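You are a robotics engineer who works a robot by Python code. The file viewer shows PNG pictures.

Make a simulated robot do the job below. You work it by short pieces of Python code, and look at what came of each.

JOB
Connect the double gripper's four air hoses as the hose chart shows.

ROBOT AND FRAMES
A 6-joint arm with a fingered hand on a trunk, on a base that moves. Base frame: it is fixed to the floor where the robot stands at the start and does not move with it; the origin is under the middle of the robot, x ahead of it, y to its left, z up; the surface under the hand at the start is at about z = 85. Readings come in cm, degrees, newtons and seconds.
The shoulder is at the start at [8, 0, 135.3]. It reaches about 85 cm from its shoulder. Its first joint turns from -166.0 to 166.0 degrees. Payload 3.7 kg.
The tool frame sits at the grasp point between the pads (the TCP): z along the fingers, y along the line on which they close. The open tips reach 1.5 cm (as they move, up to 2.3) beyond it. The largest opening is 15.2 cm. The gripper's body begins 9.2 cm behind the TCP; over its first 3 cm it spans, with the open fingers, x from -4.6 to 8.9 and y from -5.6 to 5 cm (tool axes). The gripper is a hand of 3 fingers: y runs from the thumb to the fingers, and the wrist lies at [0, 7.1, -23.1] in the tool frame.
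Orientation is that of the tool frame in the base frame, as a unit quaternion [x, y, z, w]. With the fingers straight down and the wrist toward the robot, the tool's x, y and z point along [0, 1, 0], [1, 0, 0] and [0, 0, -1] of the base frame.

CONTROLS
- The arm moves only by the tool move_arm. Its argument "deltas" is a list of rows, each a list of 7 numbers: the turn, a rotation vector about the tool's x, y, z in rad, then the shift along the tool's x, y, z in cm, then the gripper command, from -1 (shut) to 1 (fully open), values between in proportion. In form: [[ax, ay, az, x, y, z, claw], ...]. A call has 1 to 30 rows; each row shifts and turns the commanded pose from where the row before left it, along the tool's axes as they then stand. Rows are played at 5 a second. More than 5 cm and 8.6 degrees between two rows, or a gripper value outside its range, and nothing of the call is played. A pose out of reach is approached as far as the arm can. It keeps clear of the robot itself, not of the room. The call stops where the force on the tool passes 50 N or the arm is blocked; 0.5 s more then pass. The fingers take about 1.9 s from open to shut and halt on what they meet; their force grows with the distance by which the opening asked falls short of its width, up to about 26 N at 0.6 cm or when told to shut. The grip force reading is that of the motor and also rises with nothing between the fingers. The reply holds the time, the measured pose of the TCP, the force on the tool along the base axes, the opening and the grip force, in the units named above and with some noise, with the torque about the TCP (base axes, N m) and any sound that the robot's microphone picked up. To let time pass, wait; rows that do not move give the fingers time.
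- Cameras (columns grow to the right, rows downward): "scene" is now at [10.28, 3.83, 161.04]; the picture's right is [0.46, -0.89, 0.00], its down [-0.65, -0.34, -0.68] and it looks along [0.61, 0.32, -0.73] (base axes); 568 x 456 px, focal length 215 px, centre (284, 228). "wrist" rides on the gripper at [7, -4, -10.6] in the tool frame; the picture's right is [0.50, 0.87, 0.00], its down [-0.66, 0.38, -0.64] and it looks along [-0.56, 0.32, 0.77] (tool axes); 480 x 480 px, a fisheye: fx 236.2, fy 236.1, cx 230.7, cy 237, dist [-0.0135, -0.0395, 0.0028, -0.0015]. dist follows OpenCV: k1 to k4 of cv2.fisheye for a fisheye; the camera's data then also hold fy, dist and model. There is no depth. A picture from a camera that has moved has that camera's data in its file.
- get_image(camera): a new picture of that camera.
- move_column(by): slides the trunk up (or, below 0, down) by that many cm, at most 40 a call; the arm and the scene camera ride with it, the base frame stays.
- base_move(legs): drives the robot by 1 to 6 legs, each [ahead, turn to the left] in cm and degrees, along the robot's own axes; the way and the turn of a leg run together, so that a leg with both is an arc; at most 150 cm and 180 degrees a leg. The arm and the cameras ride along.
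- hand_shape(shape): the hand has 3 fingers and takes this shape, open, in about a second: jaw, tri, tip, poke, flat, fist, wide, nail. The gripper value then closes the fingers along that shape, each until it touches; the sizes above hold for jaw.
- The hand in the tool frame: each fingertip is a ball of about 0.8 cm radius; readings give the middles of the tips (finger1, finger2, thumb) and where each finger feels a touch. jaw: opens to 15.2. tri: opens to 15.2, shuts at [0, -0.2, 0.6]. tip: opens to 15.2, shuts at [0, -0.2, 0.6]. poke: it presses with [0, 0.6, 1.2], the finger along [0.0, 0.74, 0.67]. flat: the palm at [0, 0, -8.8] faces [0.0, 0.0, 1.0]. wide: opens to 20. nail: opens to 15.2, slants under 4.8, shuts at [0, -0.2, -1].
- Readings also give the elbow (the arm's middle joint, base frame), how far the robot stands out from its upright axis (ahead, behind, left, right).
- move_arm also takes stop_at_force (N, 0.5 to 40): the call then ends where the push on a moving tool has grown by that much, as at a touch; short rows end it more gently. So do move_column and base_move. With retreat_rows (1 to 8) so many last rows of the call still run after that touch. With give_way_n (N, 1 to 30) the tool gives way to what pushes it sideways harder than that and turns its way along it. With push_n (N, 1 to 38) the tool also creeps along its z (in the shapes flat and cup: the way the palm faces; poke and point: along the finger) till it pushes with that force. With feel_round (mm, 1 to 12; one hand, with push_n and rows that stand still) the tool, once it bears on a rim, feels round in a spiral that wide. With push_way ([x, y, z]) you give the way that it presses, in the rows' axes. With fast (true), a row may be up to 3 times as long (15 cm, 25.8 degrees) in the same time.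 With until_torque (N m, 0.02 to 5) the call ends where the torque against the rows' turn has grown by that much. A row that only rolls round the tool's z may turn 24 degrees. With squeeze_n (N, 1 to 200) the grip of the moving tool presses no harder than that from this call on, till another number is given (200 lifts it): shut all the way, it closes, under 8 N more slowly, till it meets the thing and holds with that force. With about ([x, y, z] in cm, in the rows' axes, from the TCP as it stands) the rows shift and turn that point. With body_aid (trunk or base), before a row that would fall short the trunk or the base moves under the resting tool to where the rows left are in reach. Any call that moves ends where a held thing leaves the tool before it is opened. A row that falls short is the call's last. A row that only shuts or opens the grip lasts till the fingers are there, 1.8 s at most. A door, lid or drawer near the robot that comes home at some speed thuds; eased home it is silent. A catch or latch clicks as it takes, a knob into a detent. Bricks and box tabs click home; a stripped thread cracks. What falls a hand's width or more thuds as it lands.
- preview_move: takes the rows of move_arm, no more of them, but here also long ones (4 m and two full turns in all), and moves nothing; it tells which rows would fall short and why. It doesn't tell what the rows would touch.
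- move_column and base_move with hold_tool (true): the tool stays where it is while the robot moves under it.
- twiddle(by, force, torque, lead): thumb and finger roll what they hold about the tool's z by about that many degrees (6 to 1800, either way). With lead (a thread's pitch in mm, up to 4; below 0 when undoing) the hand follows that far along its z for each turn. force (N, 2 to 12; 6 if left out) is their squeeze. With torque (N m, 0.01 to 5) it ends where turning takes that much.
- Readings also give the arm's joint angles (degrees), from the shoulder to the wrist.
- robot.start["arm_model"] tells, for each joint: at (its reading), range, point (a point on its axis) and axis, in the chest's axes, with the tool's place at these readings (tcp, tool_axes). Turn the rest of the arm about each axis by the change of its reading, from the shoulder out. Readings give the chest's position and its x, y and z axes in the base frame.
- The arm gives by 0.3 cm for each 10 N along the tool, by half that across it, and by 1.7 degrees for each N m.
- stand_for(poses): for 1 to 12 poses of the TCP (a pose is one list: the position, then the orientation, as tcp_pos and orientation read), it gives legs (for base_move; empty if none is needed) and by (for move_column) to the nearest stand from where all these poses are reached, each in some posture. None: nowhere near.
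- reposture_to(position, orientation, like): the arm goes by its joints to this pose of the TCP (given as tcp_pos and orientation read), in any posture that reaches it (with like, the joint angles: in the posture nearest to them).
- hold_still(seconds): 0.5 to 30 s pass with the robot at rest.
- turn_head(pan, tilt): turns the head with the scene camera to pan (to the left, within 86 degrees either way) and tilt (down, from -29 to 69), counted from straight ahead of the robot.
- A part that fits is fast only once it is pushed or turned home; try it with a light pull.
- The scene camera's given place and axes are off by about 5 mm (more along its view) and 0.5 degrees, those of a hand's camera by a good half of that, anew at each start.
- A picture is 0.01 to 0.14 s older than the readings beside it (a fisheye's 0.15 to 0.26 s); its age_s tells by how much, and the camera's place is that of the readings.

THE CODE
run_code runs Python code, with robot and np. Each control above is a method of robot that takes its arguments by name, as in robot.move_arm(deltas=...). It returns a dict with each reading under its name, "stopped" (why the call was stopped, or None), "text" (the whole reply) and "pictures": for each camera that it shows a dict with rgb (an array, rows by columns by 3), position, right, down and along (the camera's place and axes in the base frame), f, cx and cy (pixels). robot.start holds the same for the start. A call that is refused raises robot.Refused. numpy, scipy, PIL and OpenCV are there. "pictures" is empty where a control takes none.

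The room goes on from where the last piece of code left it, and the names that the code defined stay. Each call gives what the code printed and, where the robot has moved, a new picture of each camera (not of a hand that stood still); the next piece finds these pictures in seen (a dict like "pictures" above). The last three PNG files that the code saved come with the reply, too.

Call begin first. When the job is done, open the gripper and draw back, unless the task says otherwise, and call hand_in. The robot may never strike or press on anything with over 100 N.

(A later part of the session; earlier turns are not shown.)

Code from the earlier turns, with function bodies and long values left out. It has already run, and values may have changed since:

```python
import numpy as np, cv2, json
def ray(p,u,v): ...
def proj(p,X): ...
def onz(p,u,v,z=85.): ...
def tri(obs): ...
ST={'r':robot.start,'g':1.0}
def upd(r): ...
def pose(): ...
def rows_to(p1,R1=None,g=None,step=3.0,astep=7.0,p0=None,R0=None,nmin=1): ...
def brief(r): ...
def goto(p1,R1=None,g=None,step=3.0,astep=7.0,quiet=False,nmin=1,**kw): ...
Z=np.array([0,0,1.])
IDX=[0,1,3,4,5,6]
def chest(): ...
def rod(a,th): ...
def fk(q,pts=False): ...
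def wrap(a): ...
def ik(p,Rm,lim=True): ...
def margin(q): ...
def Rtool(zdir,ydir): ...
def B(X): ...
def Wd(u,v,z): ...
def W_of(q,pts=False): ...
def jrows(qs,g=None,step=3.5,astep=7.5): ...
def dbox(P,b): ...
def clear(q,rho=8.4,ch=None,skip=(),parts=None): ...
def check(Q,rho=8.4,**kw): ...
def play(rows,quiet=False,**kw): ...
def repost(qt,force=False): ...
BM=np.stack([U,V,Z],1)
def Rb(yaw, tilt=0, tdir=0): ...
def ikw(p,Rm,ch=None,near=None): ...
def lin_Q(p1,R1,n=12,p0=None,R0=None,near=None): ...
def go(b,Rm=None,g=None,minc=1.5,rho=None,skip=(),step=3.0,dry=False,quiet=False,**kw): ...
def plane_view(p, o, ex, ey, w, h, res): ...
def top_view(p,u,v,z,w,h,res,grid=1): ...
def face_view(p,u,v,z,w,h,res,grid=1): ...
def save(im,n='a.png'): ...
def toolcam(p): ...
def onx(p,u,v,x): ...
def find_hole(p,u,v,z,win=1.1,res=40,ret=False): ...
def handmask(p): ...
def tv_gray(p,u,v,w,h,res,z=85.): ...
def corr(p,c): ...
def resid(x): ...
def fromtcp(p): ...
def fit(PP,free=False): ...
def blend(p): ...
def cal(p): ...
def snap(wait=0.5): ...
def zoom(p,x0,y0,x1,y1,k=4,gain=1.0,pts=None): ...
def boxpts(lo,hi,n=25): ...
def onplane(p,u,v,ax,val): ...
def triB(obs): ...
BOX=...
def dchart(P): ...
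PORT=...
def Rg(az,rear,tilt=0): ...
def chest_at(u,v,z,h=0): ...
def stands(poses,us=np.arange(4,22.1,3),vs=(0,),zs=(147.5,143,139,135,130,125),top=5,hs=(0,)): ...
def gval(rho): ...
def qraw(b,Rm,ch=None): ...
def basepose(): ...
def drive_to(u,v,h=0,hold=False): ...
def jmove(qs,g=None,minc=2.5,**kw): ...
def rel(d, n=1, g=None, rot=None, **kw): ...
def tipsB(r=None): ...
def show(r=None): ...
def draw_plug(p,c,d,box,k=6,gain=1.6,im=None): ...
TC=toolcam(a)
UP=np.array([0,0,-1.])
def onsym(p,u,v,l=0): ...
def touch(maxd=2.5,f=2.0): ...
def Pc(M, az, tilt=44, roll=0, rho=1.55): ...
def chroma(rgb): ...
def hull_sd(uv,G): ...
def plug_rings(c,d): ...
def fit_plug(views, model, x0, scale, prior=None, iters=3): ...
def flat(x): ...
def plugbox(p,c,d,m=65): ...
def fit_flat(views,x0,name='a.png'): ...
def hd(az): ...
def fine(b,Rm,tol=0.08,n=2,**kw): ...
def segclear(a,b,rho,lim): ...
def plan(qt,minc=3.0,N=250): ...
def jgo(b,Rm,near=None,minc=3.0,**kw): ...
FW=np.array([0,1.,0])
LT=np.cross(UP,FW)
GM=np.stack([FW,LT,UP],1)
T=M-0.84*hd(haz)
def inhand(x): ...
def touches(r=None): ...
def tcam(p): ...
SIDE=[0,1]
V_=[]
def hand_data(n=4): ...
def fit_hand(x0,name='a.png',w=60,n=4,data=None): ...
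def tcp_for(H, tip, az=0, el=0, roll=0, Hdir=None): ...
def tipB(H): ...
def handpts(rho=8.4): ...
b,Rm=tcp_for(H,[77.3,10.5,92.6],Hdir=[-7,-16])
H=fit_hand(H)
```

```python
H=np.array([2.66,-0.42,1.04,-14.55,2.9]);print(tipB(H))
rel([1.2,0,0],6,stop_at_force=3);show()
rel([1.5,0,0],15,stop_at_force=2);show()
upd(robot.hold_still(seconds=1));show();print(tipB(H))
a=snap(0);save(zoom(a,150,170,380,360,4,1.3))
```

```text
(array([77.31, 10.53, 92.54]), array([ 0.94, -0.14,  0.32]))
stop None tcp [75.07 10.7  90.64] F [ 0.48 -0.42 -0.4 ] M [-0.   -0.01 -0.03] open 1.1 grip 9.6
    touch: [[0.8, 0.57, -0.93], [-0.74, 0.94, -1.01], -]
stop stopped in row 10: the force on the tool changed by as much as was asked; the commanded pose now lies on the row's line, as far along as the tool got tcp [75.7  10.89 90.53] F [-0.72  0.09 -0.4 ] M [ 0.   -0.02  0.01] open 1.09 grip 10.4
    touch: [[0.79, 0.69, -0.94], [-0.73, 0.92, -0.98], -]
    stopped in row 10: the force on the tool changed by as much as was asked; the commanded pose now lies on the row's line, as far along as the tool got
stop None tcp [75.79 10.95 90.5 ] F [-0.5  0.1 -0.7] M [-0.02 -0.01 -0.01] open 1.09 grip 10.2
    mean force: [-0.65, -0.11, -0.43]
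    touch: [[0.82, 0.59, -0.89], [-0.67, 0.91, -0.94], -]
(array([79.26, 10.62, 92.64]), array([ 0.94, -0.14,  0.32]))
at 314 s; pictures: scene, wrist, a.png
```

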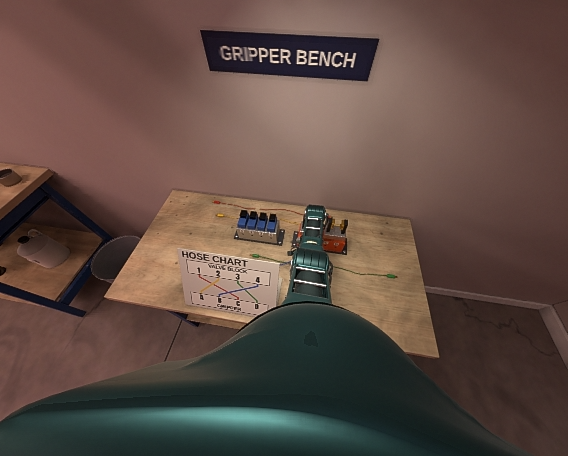

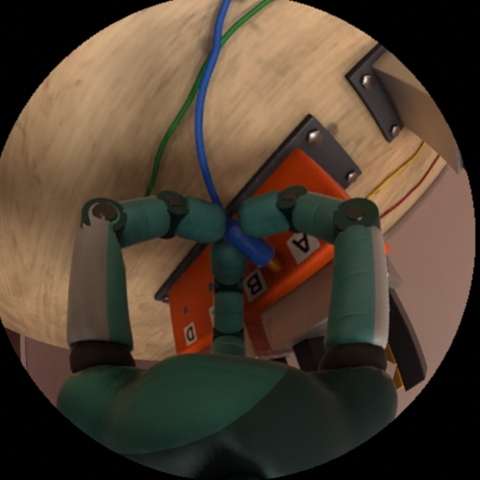

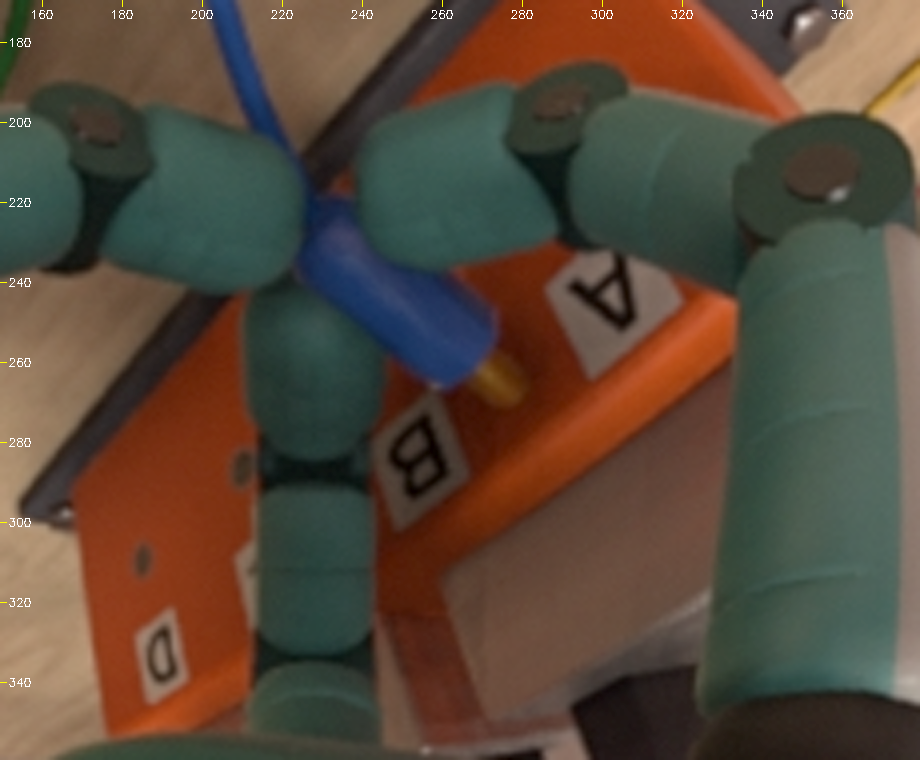

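```python
def way(d): return [float(x) for x in pose()[1].inv().apply(BM@np.array(d,float))]
V_=[]
for i in range(2):
    r=rel([0,-0.2,0.45],6,push_n=3.5,push_way=way([1,0,0]));show()
    a=snap();show();V_.append(a)
save(np.hstack([zoom(x,190,190,320,300,6,1.3) for x in V_]))
```

```text
stop None tcp [75.78 10.8  90.88] F [-4.8   0.72 -0.4 ] M [-0.03 -0.04  0.02] open 1.08 grip 9.7
    touch: [[0.82, 0.58, -0.92], [-0.71, 0.78, -1.03], -]
stop None tcp [75.78 10.79 90.88] F [-4.72  0.9  -1.4 ] M [-0.01 -0.05 -0.02] open 1.08 grip 10.0
    mean force: [-3.93, -0.9, -1.02]
    touch: [[0.8, 0.52, -0.89], [-0.73, 0.79, -1.03], -]
stop None tcp [75.76 10.72 91.44] F [-3.59  0.75 -1.4 ] M [-0.   -0.03  0.  ] open 1.08 grip 9.9
    touch: [[0.8, 0.62, -0.99], [-0.71, 0.79, -0.98], [0.01, -0.25, -1.04]]
stop None tcp [75.76 10.71 91.46] F [-4.03 -0.04 -1.6 ] M [-0.02 -0.07  0.03] open 1.08 grip 9.2
    mean force: [-3.8, -0.87, -1.21]
    touch: [[0.78, 0.57, -0.85], [-0.6, 0.72, -0.99], -]
at 318 s; pictures: scene, wrist, a.png
```

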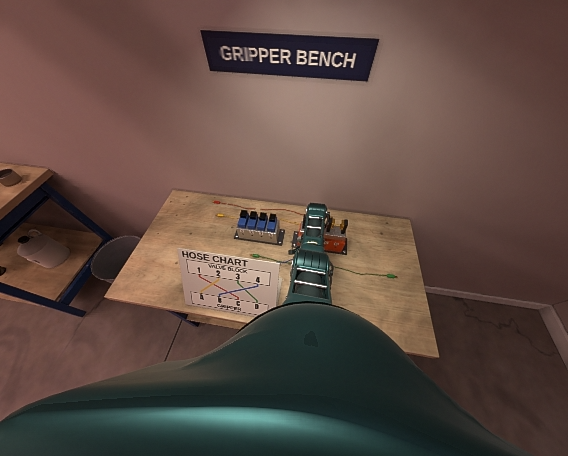

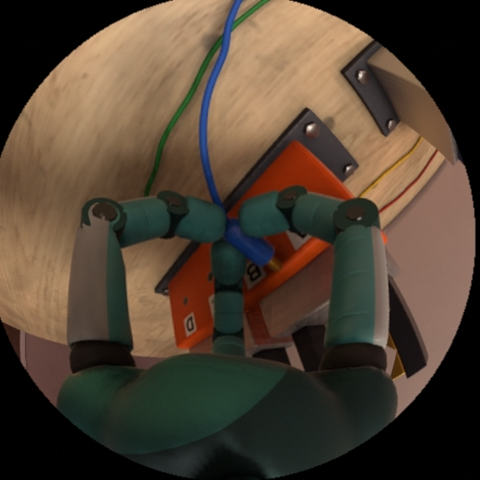

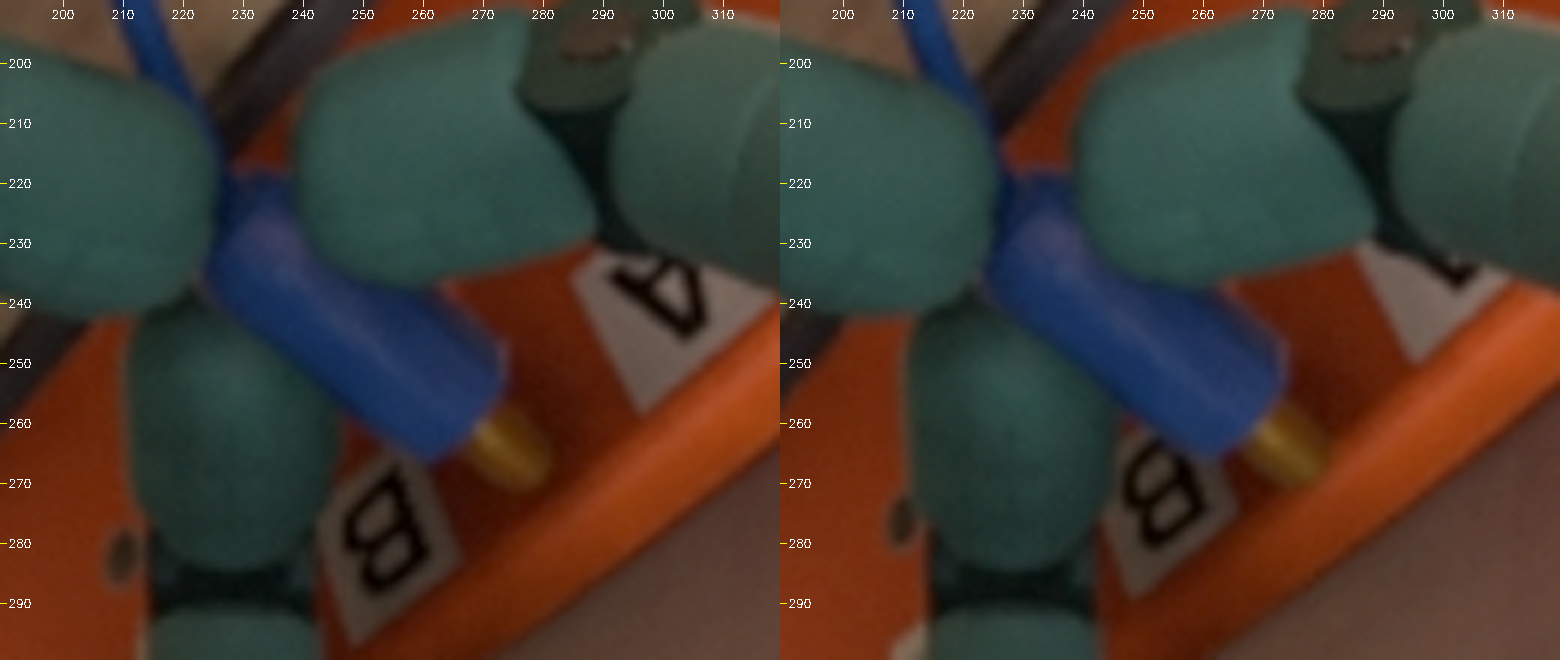

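```python
rel([-1.5,0,0],5);show()
for yd in(-14,-7,0):
  for pit in(-10,-15,-20,-25):
    b,Rm=tcp_for(H,PORT['B'],Hdir=[yd,pit]);q=qraw(b,Rm);print(yd,pit,b,np.round(q[IDX]),clear(q,1.5)[:2])
print(np.array(ST['r']['fingertips'])@GM)
TC=tcam(a)
def onfplane(p,u,v,ang,off):
    e=np.array([np.cos(np.radians(ang)),np.sin(np.radians(ang)),0]);n=np.cross([0,0,1.],e);n*=np.sign(n@p['position'])
    d=ray(p,u,v);X=p['position']+d*(off-n@p['position'])/(n@d);return np.round([X@e,X[2]],2).tolist()
for off in(0.8,0.9):
    print('f1 distal',onfplane(TC,290.5,195.5,30,off),'mid',onfplane(TC,355,212,30,off),'rim',onfplane(TC,377,214,30,off),onfplane(TC,357,198,30,off),'distal rim',onfplane(TC,298,185,30,off))
```

```text
stop None tcp [74.52 10.56 91.46] F [-0.37  0.16 -0.1 ] M [ 0.    0.   -0.02] open 1.07 grip 9.6
    touch: [[0.8, 0.6, -0.87], [-0.8, 0.85, -0.93], -]
Traceback (most recent call last):
  File "code46", line 5, in <module>
    b,Rm=tcp_for(H,PORT['B'],Hdir=[yd,pit]);q=qraw(b,Rm);print(yd,pit,b,np.round(q[IDX]),clear(q,1.5)[:2])
                                                                                 ~^^^^^
TypeError: 'NoneType' object is not subscriptable
at 320 s; pictures: scene, wrist
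```

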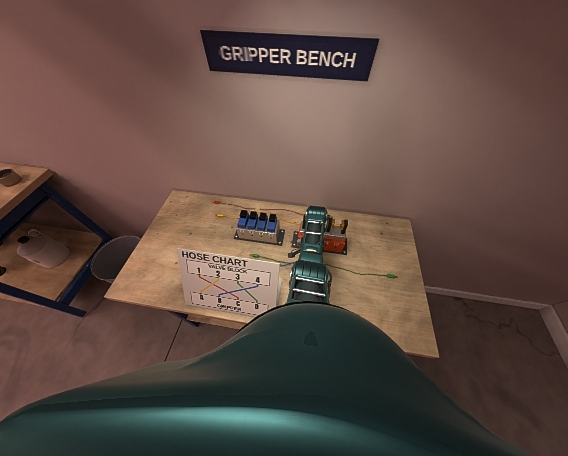

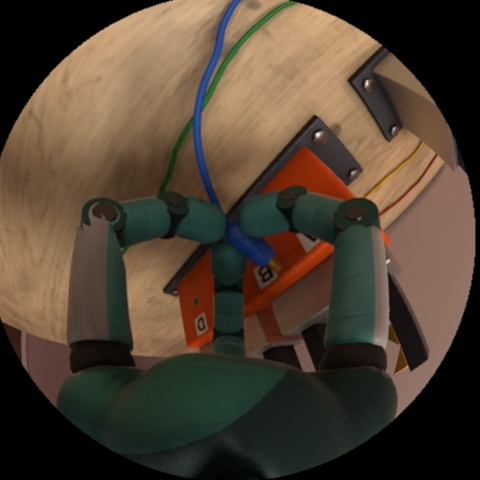

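```python
def hclear(b,Rm,rho,keys=('grip','valve','ggray','vblue')):
    hp,hr,nm=handpts(rho);P=np.array(b)+hp@(BM.T@Rm).T
    return min((round(float((dbox(P,BOX[k])-hr).min()),2),k,int((dbox(P,BOX[k])-hr).argmin())) for k in keys)
for yd in(-14,-7,0):
  for pit in(-10,-15,-20,-25):
    b,Rm=tcp_for(H,PORT['B'],Hdir=[yd,pit]);q=qraw(b,Rm);print(yd,pit,b,None if q is None else np.round(q[IDX]),hclear(b,Rm,1.5))
print(np.array(ST['r']['fingertips'])@GM)
TC=tcam(a)
def onfplane(p,u,v,ang,off):
    e=np.array([np.cos(np.radians(ang)),np.sin(np.radians(ang)),0]);n=np.cross([0,0,1.],e);n*=np.sign(n@p['position'])
    d=ray(p,u,v);X=p['position']+d*(off-n@p['position'])/(n@d);return np.round([X@e,X[2]],2).tolist()
for off in(0.8,0.9):
    print('f1 distal',onfplane(TC,290.5,195.5,30,off),'mid',onfplane(TC,355,212,30,off),'rim',onfplane(TC,377,214,30,off),onfplane(TC,357,198,30,off),'distal rim',onfplane(TC,298,185,30,off))
```

```text
-14 -10 [75.67  8.13 88.27] None (-0.76, 'grip', 16)
-14 -15 [75.84  8.19 87.96] None (-0.48, 'grip', 16)
-14 -20 [76.03  8.26 87.66] [  4.  40.  29.  -6. -88. -17.] (-0.21, 'grip', 16)
-14 -25 [76.25  8.34 87.38] [  5.  34.  41.  -4. -89. -17.] (0.05, 'grip', 16)
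-7 -10 [75.67  8.57 88.29] None (-0.21, 'grip', 16)
-7 -15 [75.84  8.6  87.98] None (0.05, 'grip', 16)
-7 -20 [76.04  8.64 87.68] [  3.  41.  29.  -4. -89. -10.] (0.31, 'grip', 16)
-7 -25 [76.26  8.67 87.41] [  4.  34.  41.  -3. -90. -10.] (0.55, 'grip', 16)
0 -10 [75.73  9.01 88.29] None (0.33, 'grip', 6)
0 -15 [75.9   9.01 87.98] None (0.58, 'grip', 6)
0 -20 [76.09  9.01 87.69] [  3.  41.  28.  -1. -89.  -3.] (0.82, 'grip', 6)
0 -25 [76.31  9.01 87.42] [  3.  34.  41.  -1. -90.  -3.] (0.98, 'grip', 3)
[[ 0.79  1.28  0.97]
 [ 0.66 -1.25  0.96]
 [-1.12  0.01  1.18]]
f1 distal [3.82, -1.37] mid [5.91, -4.16] rim [6.61, -4.74] [6.33, -3.47] distal rim [4.36, -0.79]
f1 distal [3.82, -1.53] mid [5.88, -4.27] rim [6.56, -4.84] [6.3, -3.59] distal rim [4.36, -0.95]
at 320 s; pictures: none, as the robot has not moved
```

```python
PB=np.array([79.35,8.33,90.07])
b,Rm=tcp_for(H,PB-[1.5,0,0],Hdir=[-8,-20]);go(b,Rm,minc=0,step=1,stop_at_force=4)
b,Rm=tcp_for(H,PB-[0.6,0,0],Hdir=[-8,-20]);go(b,Rm,minc=0,step=.3,stop_at_force=4);fine(b,Rm)
a=snap();print(tipB(H))
rel([1.0,0,0],10,stop_at_force=2.5);show()
b_=snap();show();print(tipB(H))
save(np.hstack([zoom(x,220,220,330,310,7,1.5,pts=proj(x,BM@PB)) for x in (a,b_)]))
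```

```text
clear ('grip', (1.7, 'fing', 5)) q [  3.  35.   0.  41.  -4. -95. -11.]
at [74.49  8.64 87.65] F [0.21 0.24 0.5 ] open 1.07
clear ('grip', (0.9, 'fing', 11)) q [  3.  38.   0.  35.  -4. -92. -11.]
at [75.49  8.62 87.71] F [ 0.34 -0.47 -0.1 ] open 1.07
(array([78.79,  8.28, 90.05]), array([ 0.92, -0.14,  0.38]))
stop stopped in row 10: the force on the tool changed by as much as was asked; the commanded pose now lies on the row's line, as far along as the tool got tcp [76.07  8.7  87.66] F [-0.69 -1.12 -0.5 ] M [0.01 0.05 0.  ] open 1.07 grip 10.6
    touch: [[0.79, 0.62, -0.95], [-0.7, 0.85, -0.97], -]
    stopped in row 10: the force on the tool changed by as much as was asked; the commanded pose now lies on the row's line, as far along as the tool got
stop None tcp [76.07  8.7  87.67] F [-0.68 -0.58 -1.6 ] M [-0.02 -0.02 -0.02] open 1.07 grip 9.8
    mean force: [-1.03, -0.47, -0.43]
    touch: [[0.81, 0.6, -0.87], [-0.71, 0.78, -0.99], -]
(array([79.39,  8.37, 90.03]), array([ 0.91, -0.14,  0.38]))
at 328 s; pictures: scene, wrist, a.png
```

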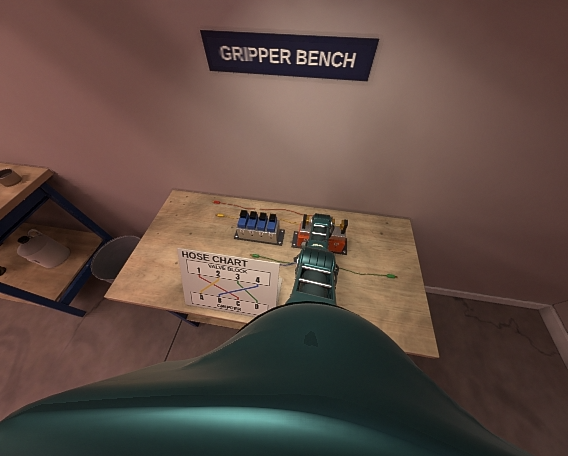

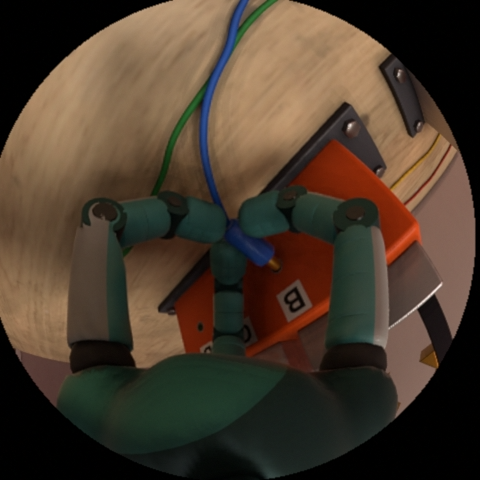

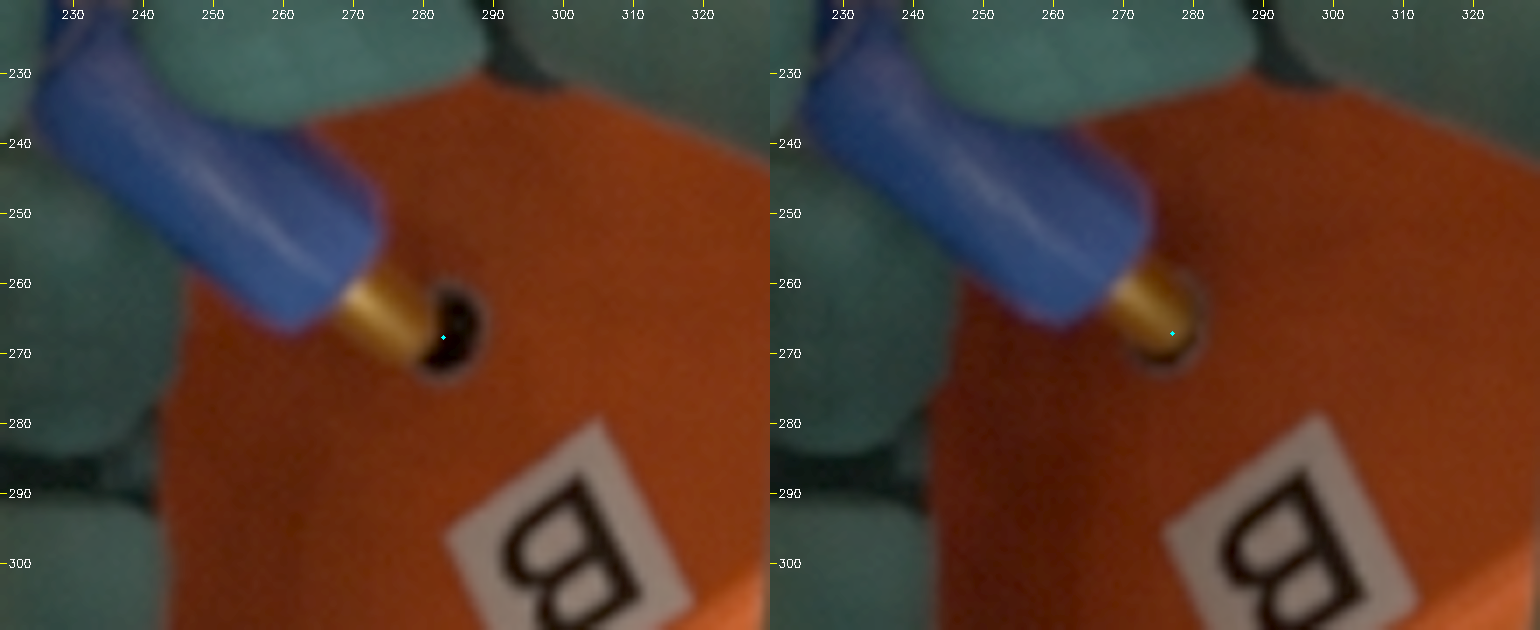

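```python
V_=[]
rel([0,0,0],4,push_n=4,push_way=way([1,0,0]));show()
for i in range(2):
    r=rel([0,-0.08,0.25],5,push_n=4,push_way=way([1,0,0]))
    a=snap();show();V_.append(a)
save(np.hstack([zoom(x,210,200,320,300,7,1.5,pts=proj(x,BM@PB)) for x in V_]))
```

```text
stop None tcp [76.11  8.71 87.64] F [-3.57 -0.23 -2.3 ] M [-0.   -0.05 -0.02] open 1.07 grip 10.1
    mean force: [-2.21, -1.43, -1.66]
    touch: [[0.78, 0.57, -0.89], [-0.8, 0.77, -1.02], -]
stop None tcp [76.1   8.64 87.81] F [-4.17  1.43 -3.4 ] M [0.02 0.01 0.02] open 1.07 grip 9.8
    mean force: [-4.32, -0.85, -2.99]
    touch: [[0.83, 0.61, -0.95], [-0.72, 0.85, -1.0], -]
stop None tcp [75.91  8.61 88.1 ] F [-3.31  0.63 -2.6 ] M [-0.03  0.03  0.03] open 1.07 grip 10.6
    mean force: [-3.17, -0.5, -3.09]
    touch: [[0.84, 0.55, -0.94], [-0.62, 0.77, -0.92], -]
at 333 s; pictures: scene, wrist, a.png
```

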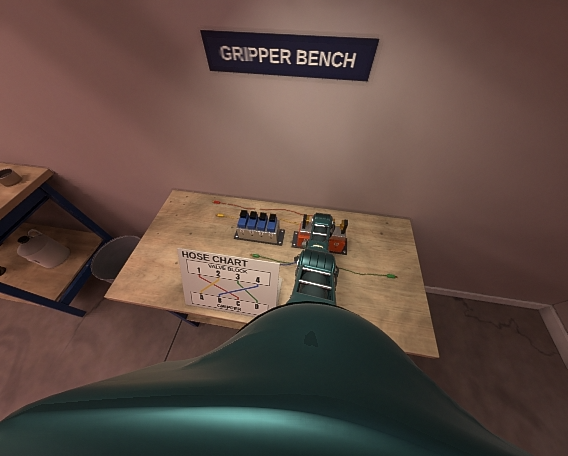

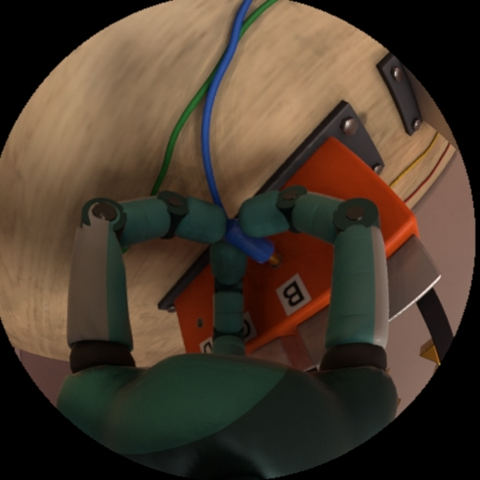

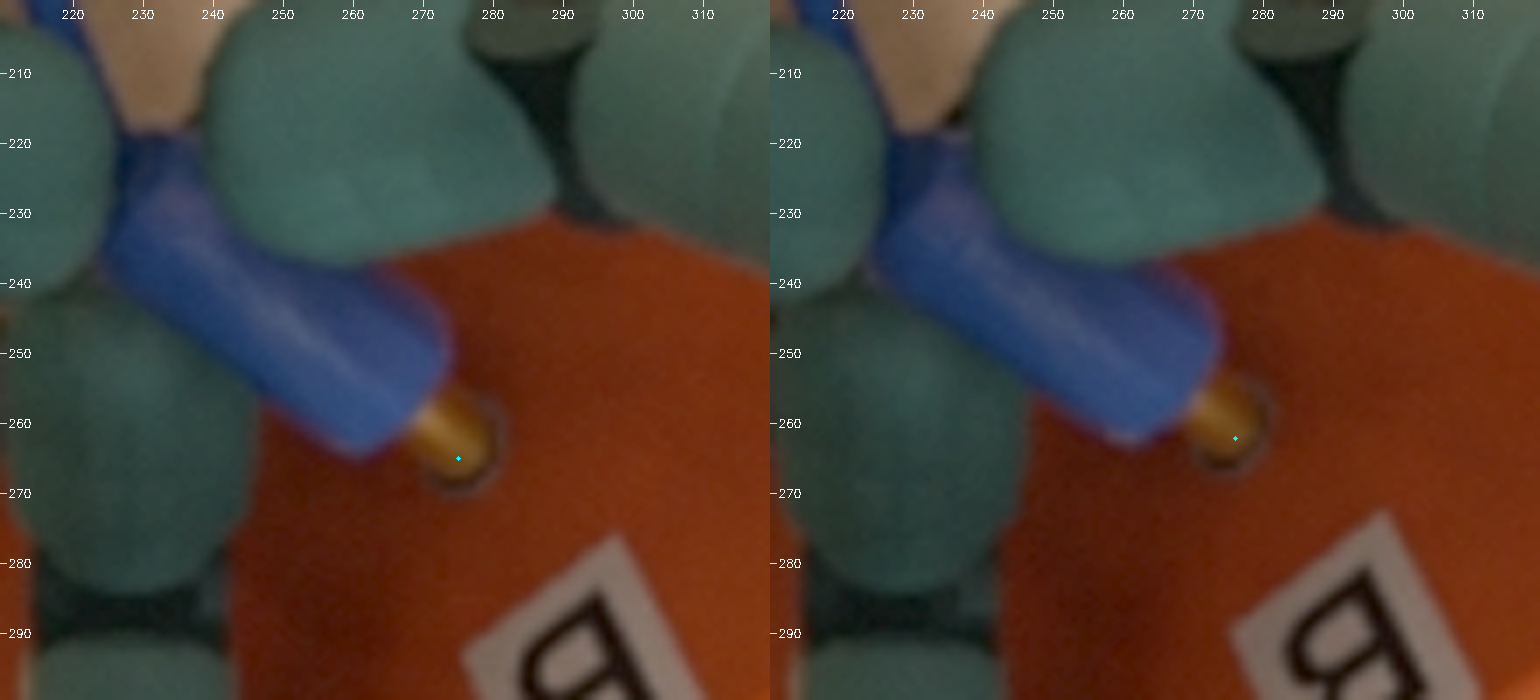

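```python
def pinchB():
    r=ST['r'];t=touches(r);tp=np.array(r['fingertips'])[:2].mean(0);p,Rc=pose()
    m=tp if t[0] is None or t[1] is None else 0.5*(tp+0.5*(t[0]+t[1]))
    return B(p+Rc.apply(m))
print(pinchB())
V_=[]
for i in range(4):
    e=PB-pinchB();e[0]=0;n=np.linalg.norm(e)
    if n<0.08: break
    e*=min(1,0.3/n)
    r=rel(e,5,push_n=4,push_way=way([1,0,0]))
    a=snap();show();V_.append(a);print('pinch',pinchB())
save(np.hstack([zoom(x,210,200,320,300,7,1.5,pts=proj(x,BM@PB)) for x in V_[-2:]]))
```

```text
[76.24  8.73 89.2 ]
stop None tcp [76.03  8.39 88.29] F [-4.45  2.31 -3.4 ] M [-0.04  0.04  0.06] open 1.08 grip 10.4
    mean force: [-4.77, -0.63, -3.39]
    touch: [[0.82, 0.72, -0.87], [-0.61, 0.73, -0.92], -]
pinch [76.39  8.52 89.38]
stop None tcp [76.05  8.34 88.72] F [-2.77  1.16 -2.5 ] M [-0.02  0.07  0.07] open 1.03 grip 10.0
    mean force: [-3.82, 0.01, -3.32]
    touch: [[0.77, 0.73, -0.84], [-0.56, 0.8, -0.76], -]
pinch [76.44  8.51 89.77]
stop None tcp [75.98  8.3  88.87] F [-1.98  0.18 -0.3 ] M [ 0.    0.   -0.01] open 0.93 grip 0.2
    mean force: [-1.63, 0.11, -1.25]
    touch: [[0.78, 0.78, -0.66], [-0.6, 0.85, -0.43], -]
pinch [76.49  8.42 89.76]
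stop None tcp [75.95  8.24 88.72] F [-2.43  1.45 -4.4 ] M [-0.01  0.11  0.  ] open 0.96 grip 0.1
    mean force: [-3.7, -0.74, -3.59]
    touch: [[0.74, 0.77, -0.58], [-0.55, 0.92, -0.29], -]
pinch [76.46  8.34 89.57]
at 340 s; pictures: scene, wrist, a.png
```

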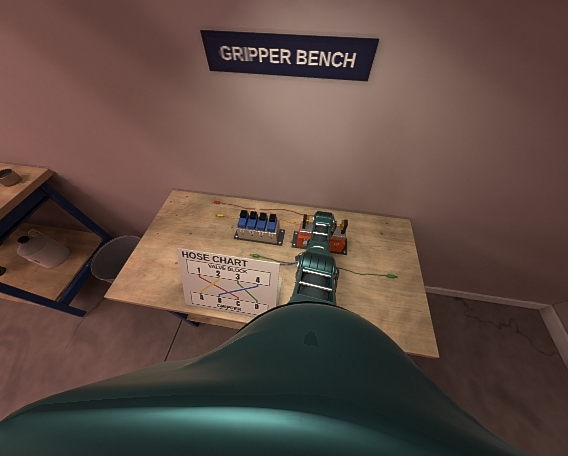

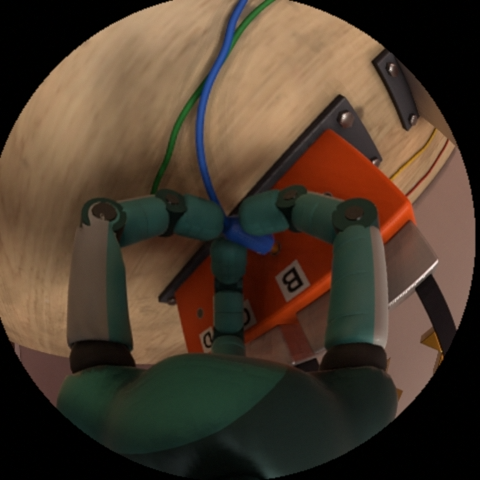

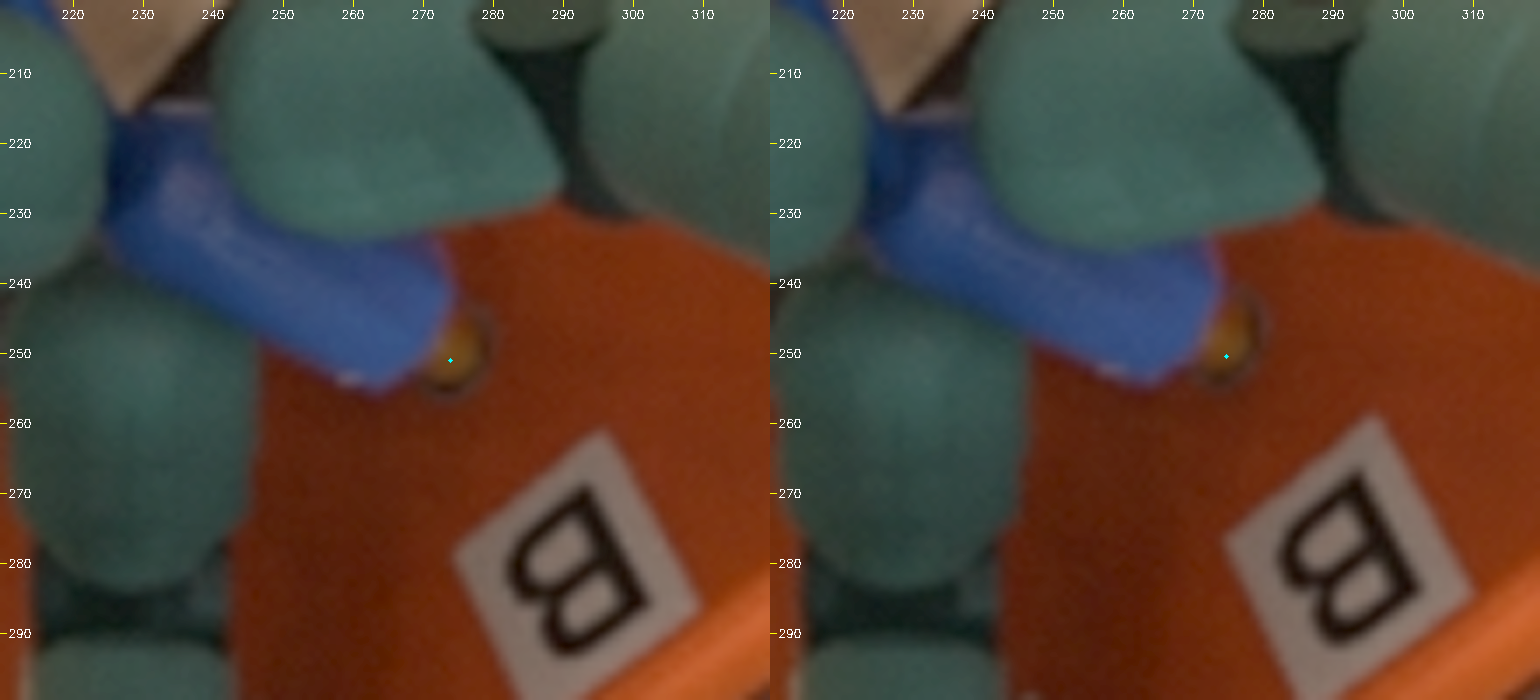

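```python
print(np.array(ST['r']['fingertips'])@GM)
rel([-0.08,0,-0.45],5);upd(robot.hold_still(seconds=0.5));show();print(np.array(ST['r']['fingertips'])@GM)
a=snap(0)
save(zoom(a,190,190,320,300,7,1.5,pts=proj(a,BM@PB)))
```

```text
[[ 0.7   1.3   0.72]
 [ 0.69 -1.32  0.92]
 [-1.18 -0.05  0.94]]
stop None tcp [76.08  8.25 88.52] F [-0.9   2.76 -2.2 ] M [0.   0.09 0.05] open 0.91 grip 0.0
    mean force: [-1.96, 1.54, -1.77]
    touch: [[0.7, 0.78, -0.45], [-0.61, 0.77, -0.42], -]
[[ 0.65  1.34  0.91]
 [ 0.78 -1.17  0.91]
 [-1.18  0.01  1.  ]]
at 342 s; pictures: scene, wrist, a.png
```

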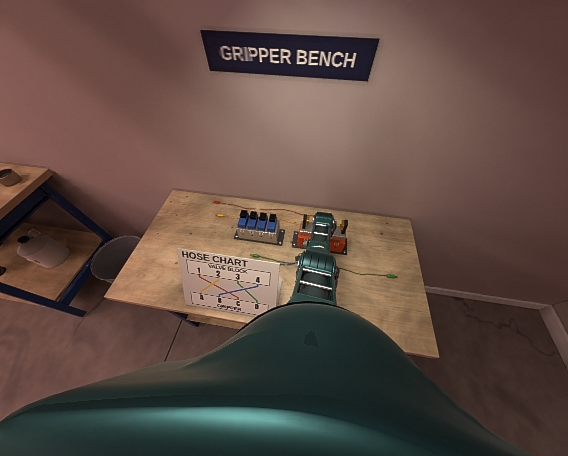

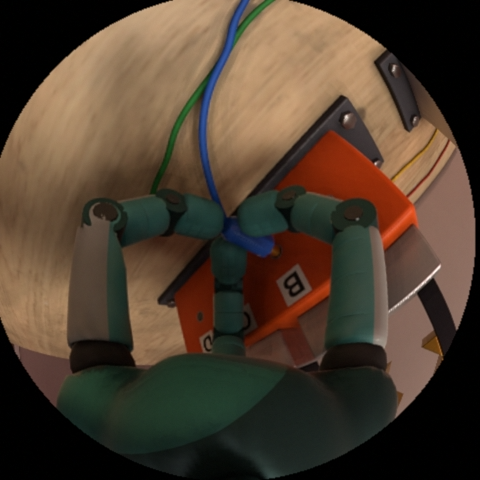

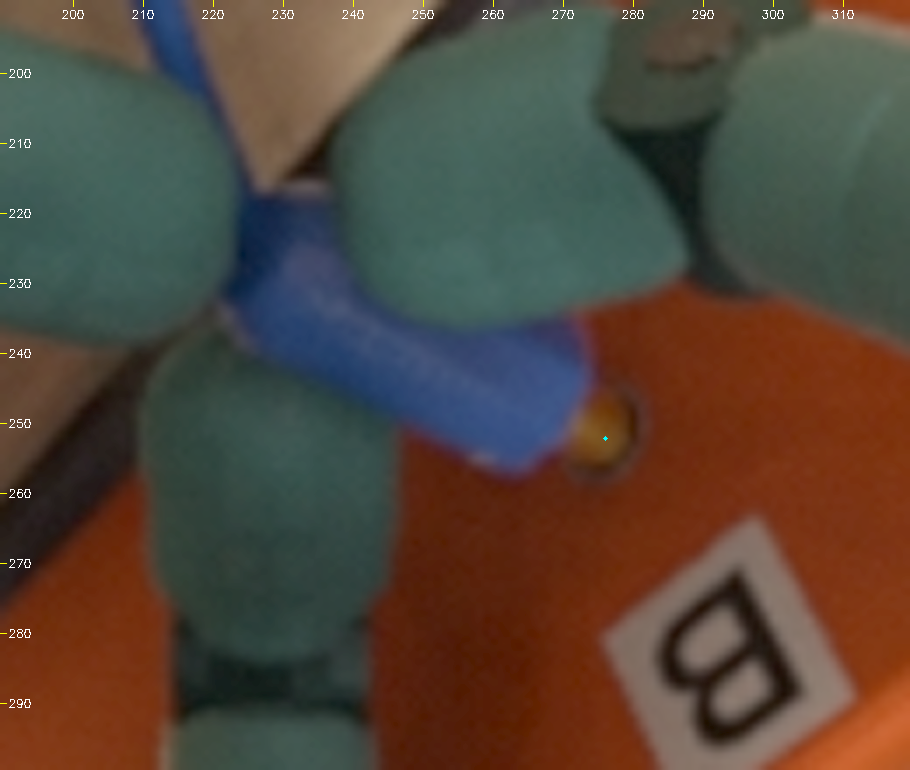

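```python
def inport(P):
    def m(x):
        y,p=np.radians(x[1]),np.radians(x[2]);d=np.array([np.cos(p)*np.cos(y),np.cos(p)*np.sin(y),np.sin(p)])
        return BM@(P+[0,x[3],x[4]]-d*x[0]),BM@d
    return m
def fit_port(views,P,x0=(0.8,0,5,0,0),name='a.png',w=40):
    m=inport(P);x=fit_plug(views,m,x0,[.1,2,2,.1,.1],prior=lambda x:np.repeat(x[3:5]*3,w),iters=4);print('gap, yaw, pitch, dv, dz',x)
    save(np.hstack([draw_plug(p,*m(x),plugbox(p,*m(x)),6) for p in views[:2]]),name);return x
x=fit_port([a],PB)
print('pinch',pinchB(),[B(pose()[0]+pose()[1].apply(t)) for t in touches()[:2]])
rel([-0.15,0,0],3);upd(robot.hold_still(seconds=1));show();print(np.array(ST['r']['fingertips'])@GM)
```

```text
gap, yaw, pitch, dv, dz [ 1.16 -2.14 11.81  0.06  0.16]
pinch [76.54  8.37 89.4 ] [array([76.56,  9.01, 89.21]), array([76.74,  7.72, 89.17])]
stop None tcp [76.04  8.2  88.58] F [ 2.44  0.38 -1.2 ] M [-0.03  0.09  0.03] open 0.99 grip 0.0
    mean force: [1.42, 2.25, -1.4]
    touch: [[0.75, 0.66, -0.65], [-0.61, 0.78, -0.51], -]
[[ 0.65  1.34  0.91]
 [ 0.78 -1.17  0.91]
 [-1.22  0.02  1.13]]
at 344 s; pictures: scene, wrist, a.png
```

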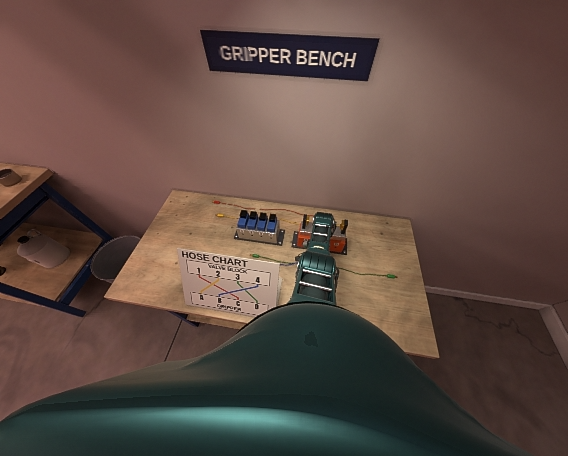

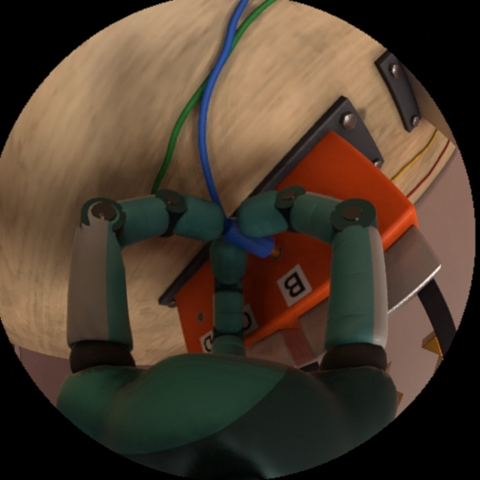

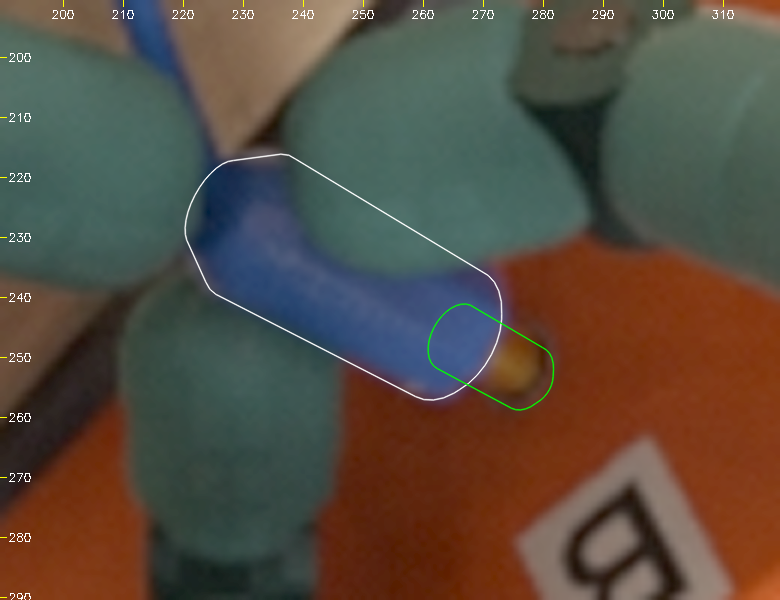

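```python
def about_pt(P):
    p,Rc=pose();return [float(x) for x in Rc.inv().apply(BM@np.array(P,float)-p)]
def tiltnow():
    z=B(pose()[1].apply([0,0,1.]));return np.degrees(np.arctan2(z[0],-z[2]))
print(tiltnow())
r=rel([0.2,0.12,0],6,rot=[0,-6,0],about=about_pt(pinchB()));upd(robot.hold_still(seconds=.5));show();print('pinch',pinchB(),tiltnow())
V_=[snap(0)]
for i in range(2):
    r=rel([0,0,0.28],5,push_n=2.5,push_way=way([1,0,0]))
    a=snap();show();V_.append(a);print('pinch',pinchB(),np.round(np.array(ST['r']['fingertips'])@GM,2).tolist())
save(np.hstack([zoom(x,210,190,310,290,5,1.5,pts=proj(x,BM@PB)) for x in V_]))
```

```text
19.405707705652365
stop None tcp [76.27  8.46 88.58] F [ 0.12  0.28 -0.1 ] M [-0.01  0.01 -0.04] open 0.93 grip 0.0
    mean force: [-0.2, 0.31, -0.24]
    touch: [[0.71, 0.72, -0.92], [-0.69, 0.77, -1.02], -]
pinch [76.47  8.51 89.79] 25.676357991370416
stop None tcp [76.49  8.3  88.91] F [-1.64  0.48 -0.9 ] M [-0.03 -0.01  0.01] open 0.81 grip 0.0
    mean force: [-1.65, -0.59, -0.09]
    touch: [[0.73, 0.7, -1.08], [-0.59, 0.7, -0.95], -]
pinch [76.64  8.41 90.12] [[0.71, 1.31, 1.01], [0.59, -1.12, 1.03], [-1.24, -0.05, 1.01]]
stop None tcp [76.59  8.32 89.14] F [-1.81 -0.43 -0.3 ] M [ 0.03 -0.07  0.01] open 0.88 grip 0.0
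    mean force: [-1.48, -0.64, -0.53]
    touch: [[0.74, 0.65, -0.93], [-0.66, 0.63, -0.96], -]
pinch [76.73  8.41 90.31] [[0.71, 1.31, 1.01], [0.59, -1.12, 1.03], [-1.24, -0.05, 1.01]]
at 351 s; pictures: scene, wrist, a.png
```

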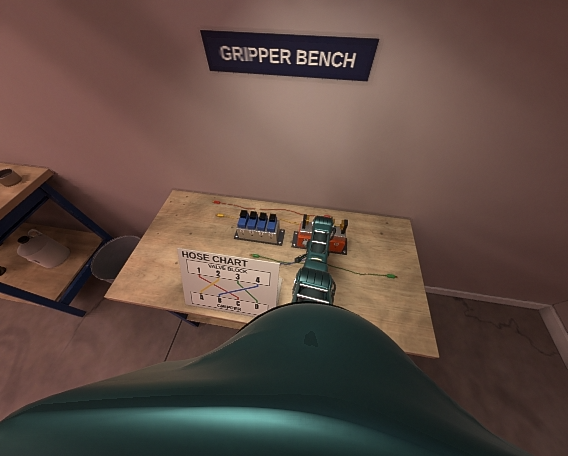

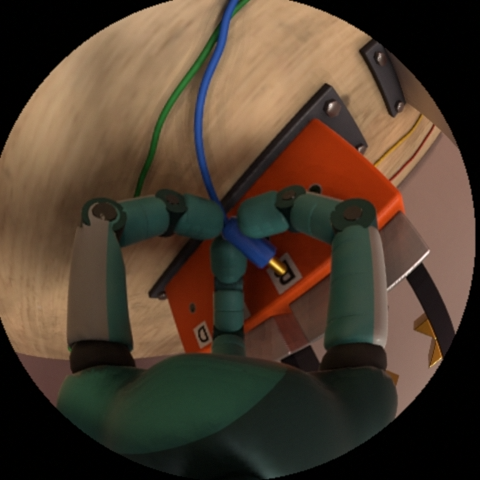

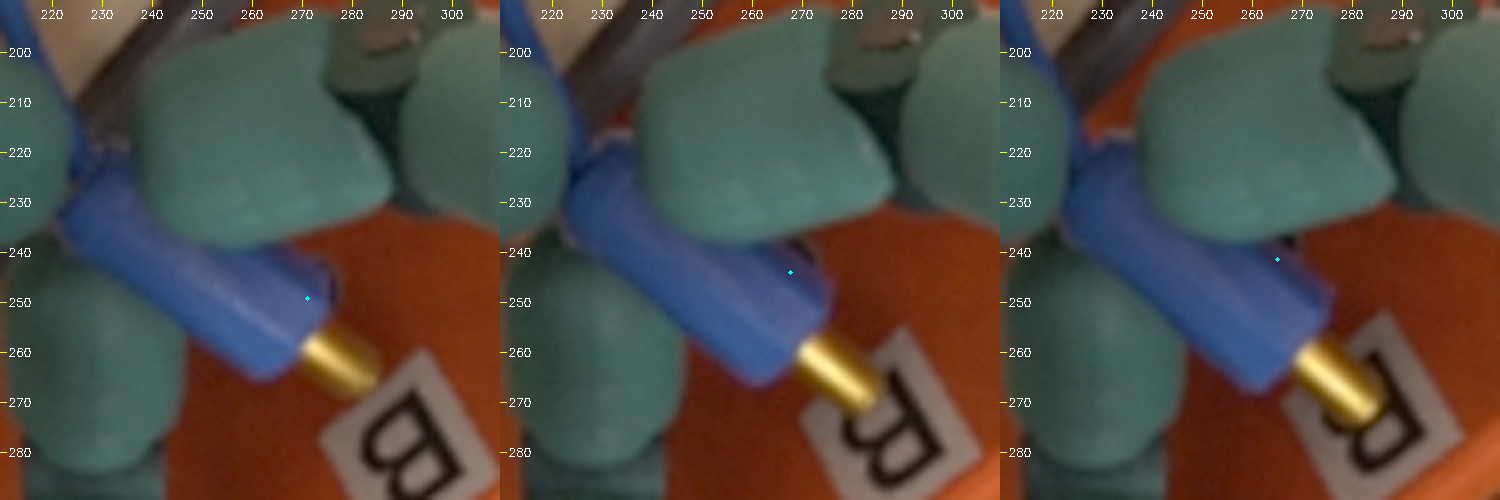

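```python
rel([-2.5,0,0],5);show()
go([70,8,88.5],Rb(345,15,-15),minc=0.5,step=1)
go([66.5,7,87.2],Rb(318,0),minc=0.5,step=1)
H=fit_hand([2.6,-0.3,1.3,-8,12])
rel([0,0,-2.3],20,stop_at_force=2);show()
rel([0,0,0],4,g=gval(2.5),squeeze_n=200);show()
rel([0,0,3],5)
a=snap();save(top_view(a,66,8,85.7,16,12,55),'b.png')
```

```text
stop None tcp [74.1   8.34 89.1 ] F [0.02 0.32 0.4 ] M [ 0.02 -0.04 -0.01] open 0.89 grip 0.1
    touch: [[0.8, 0.72, -0.98], [-0.61, 0.73, -0.93], -]
clear ('table', (2.9, 'tip', 0)) q [   4.   27.    0.   56.    4. -108.   10.]
at [69.99  7.99 88.52] F [-0.01 -0.54  0.2 ] open 0.89
clear ('table', (2.4, 'tip', 10)) q [  11.   35.    0.   37.   20. -107.   30.]
at [66.49  7.05 87.19] F [-0.65 -1.03  0.7 ] open 0.82
shoulder f,l,u, yaw, pitch [ 2.58 -0.1   1.49 -6.99 12.71] | contacts behind shoulder [2.04 1.88] off axis [ 0.01 -0.02 -0.07] tip [ 3.79 -0.25  1.77] thumb None
stop None tcp [66.47  7.13 85.08] F [-0.93  1.15  0.6 ] M [-0.01  0.04  0.02] open 0.85 grip 0.0
    touch: [[0.77, 0.73, -1.03], [-0.61, 0.69, -1.05], -]
stop None tcp [66.46  7.13 85.08] F [0.08 0.18 0.  ] M [ 0.   -0.02  0.01] open 3.25 grip 0.0
    mean force: [-0.17, -0.26, -0.12]
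at 369 s; pictures: scene, wrist, a.png, b.png
```

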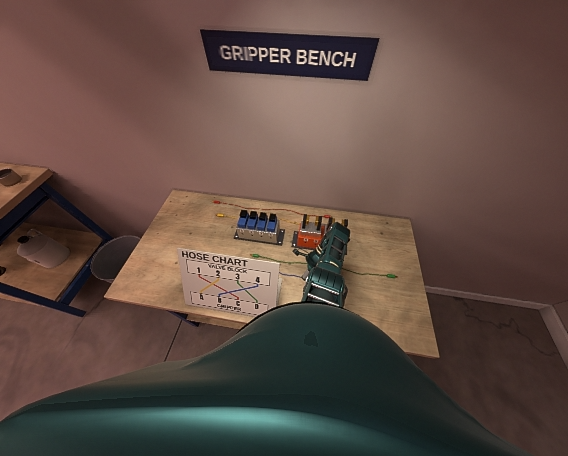

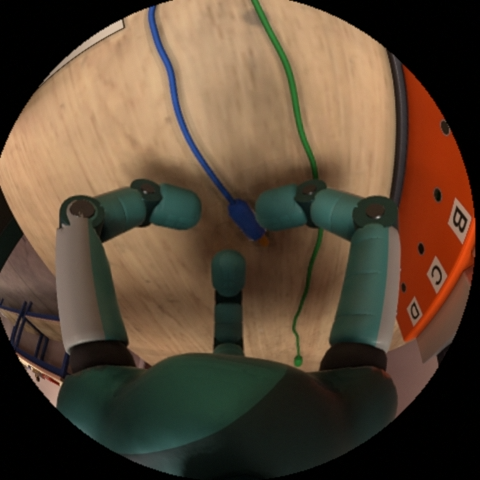

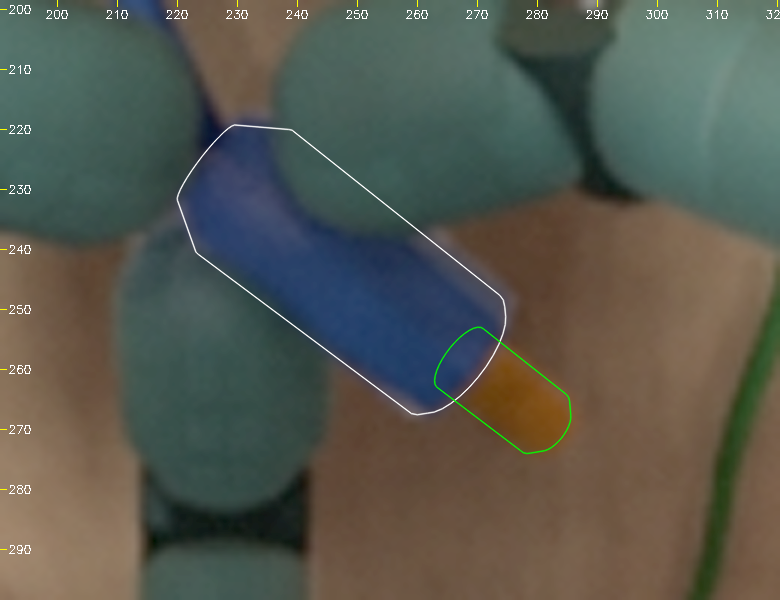

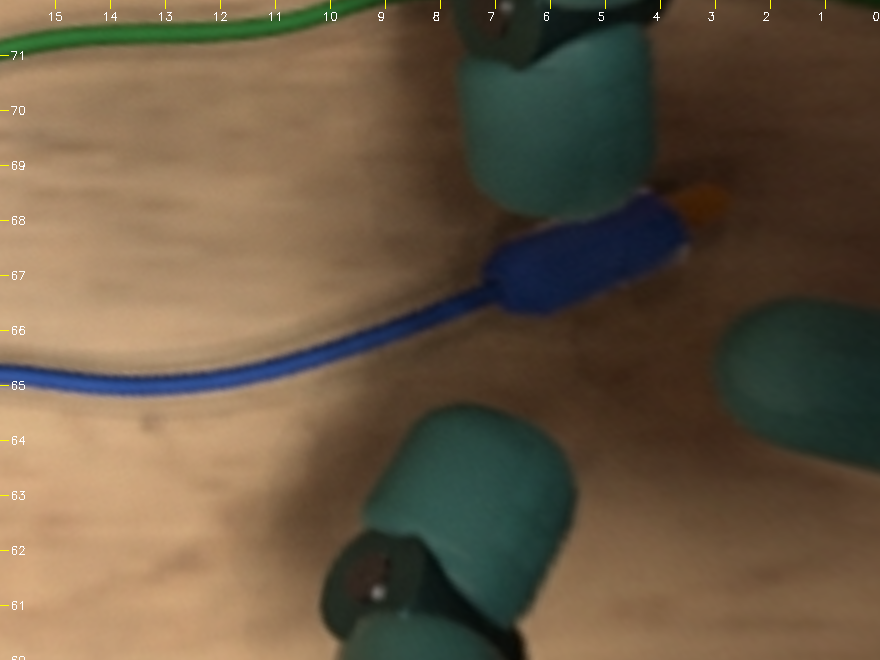

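```python
X=fit_flat([a],[67.85,4.0,-69],None or 'b.png')
go([66,4,93],Rb(300,10,0),minc=1)
r=upd(robot.hand_shape(shape='jaw'));rel([0,0,0],2,g=gval(3.2))
jgo([66,5,92],Rb(75,0),near=[0,25,0,65,-30,-108,-70],minc=2.5)
def setrear(k):
    global FW,LT,GM,SIDE,REAR
    ang={'f1':210,'thumb':90,'f2':330}[k];FW=np.array([np.cos(np.radians(ang)),np.sin(np.radians(ang)),0]);LT=np.cross(UP,FW);GM=np.stack([FW,LT,UP],1)
    SIDE={'f1':[1,2],'thumb':[0,1],'f2':[2,0]}[k];REAR=k
setrear('f1')
def Mpt(X,back): return np.array([X[0],X[1],0])-back*hd(X[2])
def Tfor(X,back,psi,z,rho=1.56):
    T=Mpt(X,back)-0.5*rho*hd(X[2]-psi);T[2]=z;return T,Rg(X[2]-psi,REAR)
T,Rm=Tfor(X,2.3,0,88.3);go(T,Rm,minc=1);b=snap()
X=fit_flat([a,b],X)
```

```text
shoulder u,v, az [ 67.92   4.16 -66.51]
NO IK
Traceback (most recent call last):
  File "code55", line 3, in <module>
    go([66,4,93],Rb(300,10,0),minc=1)
    ~~^^^^^^^^^^^^^^^^^^^^^^^^^^^^^^^
  File "code11", line 29, in go
    if Q is None: print('NO IK');raise RuntimeError('no ik')
                                 ^^^^^^^^^^^^^^^^^^^^^^^^^^^
RuntimeError: no ik
at 369 s; pictures: b.png
```

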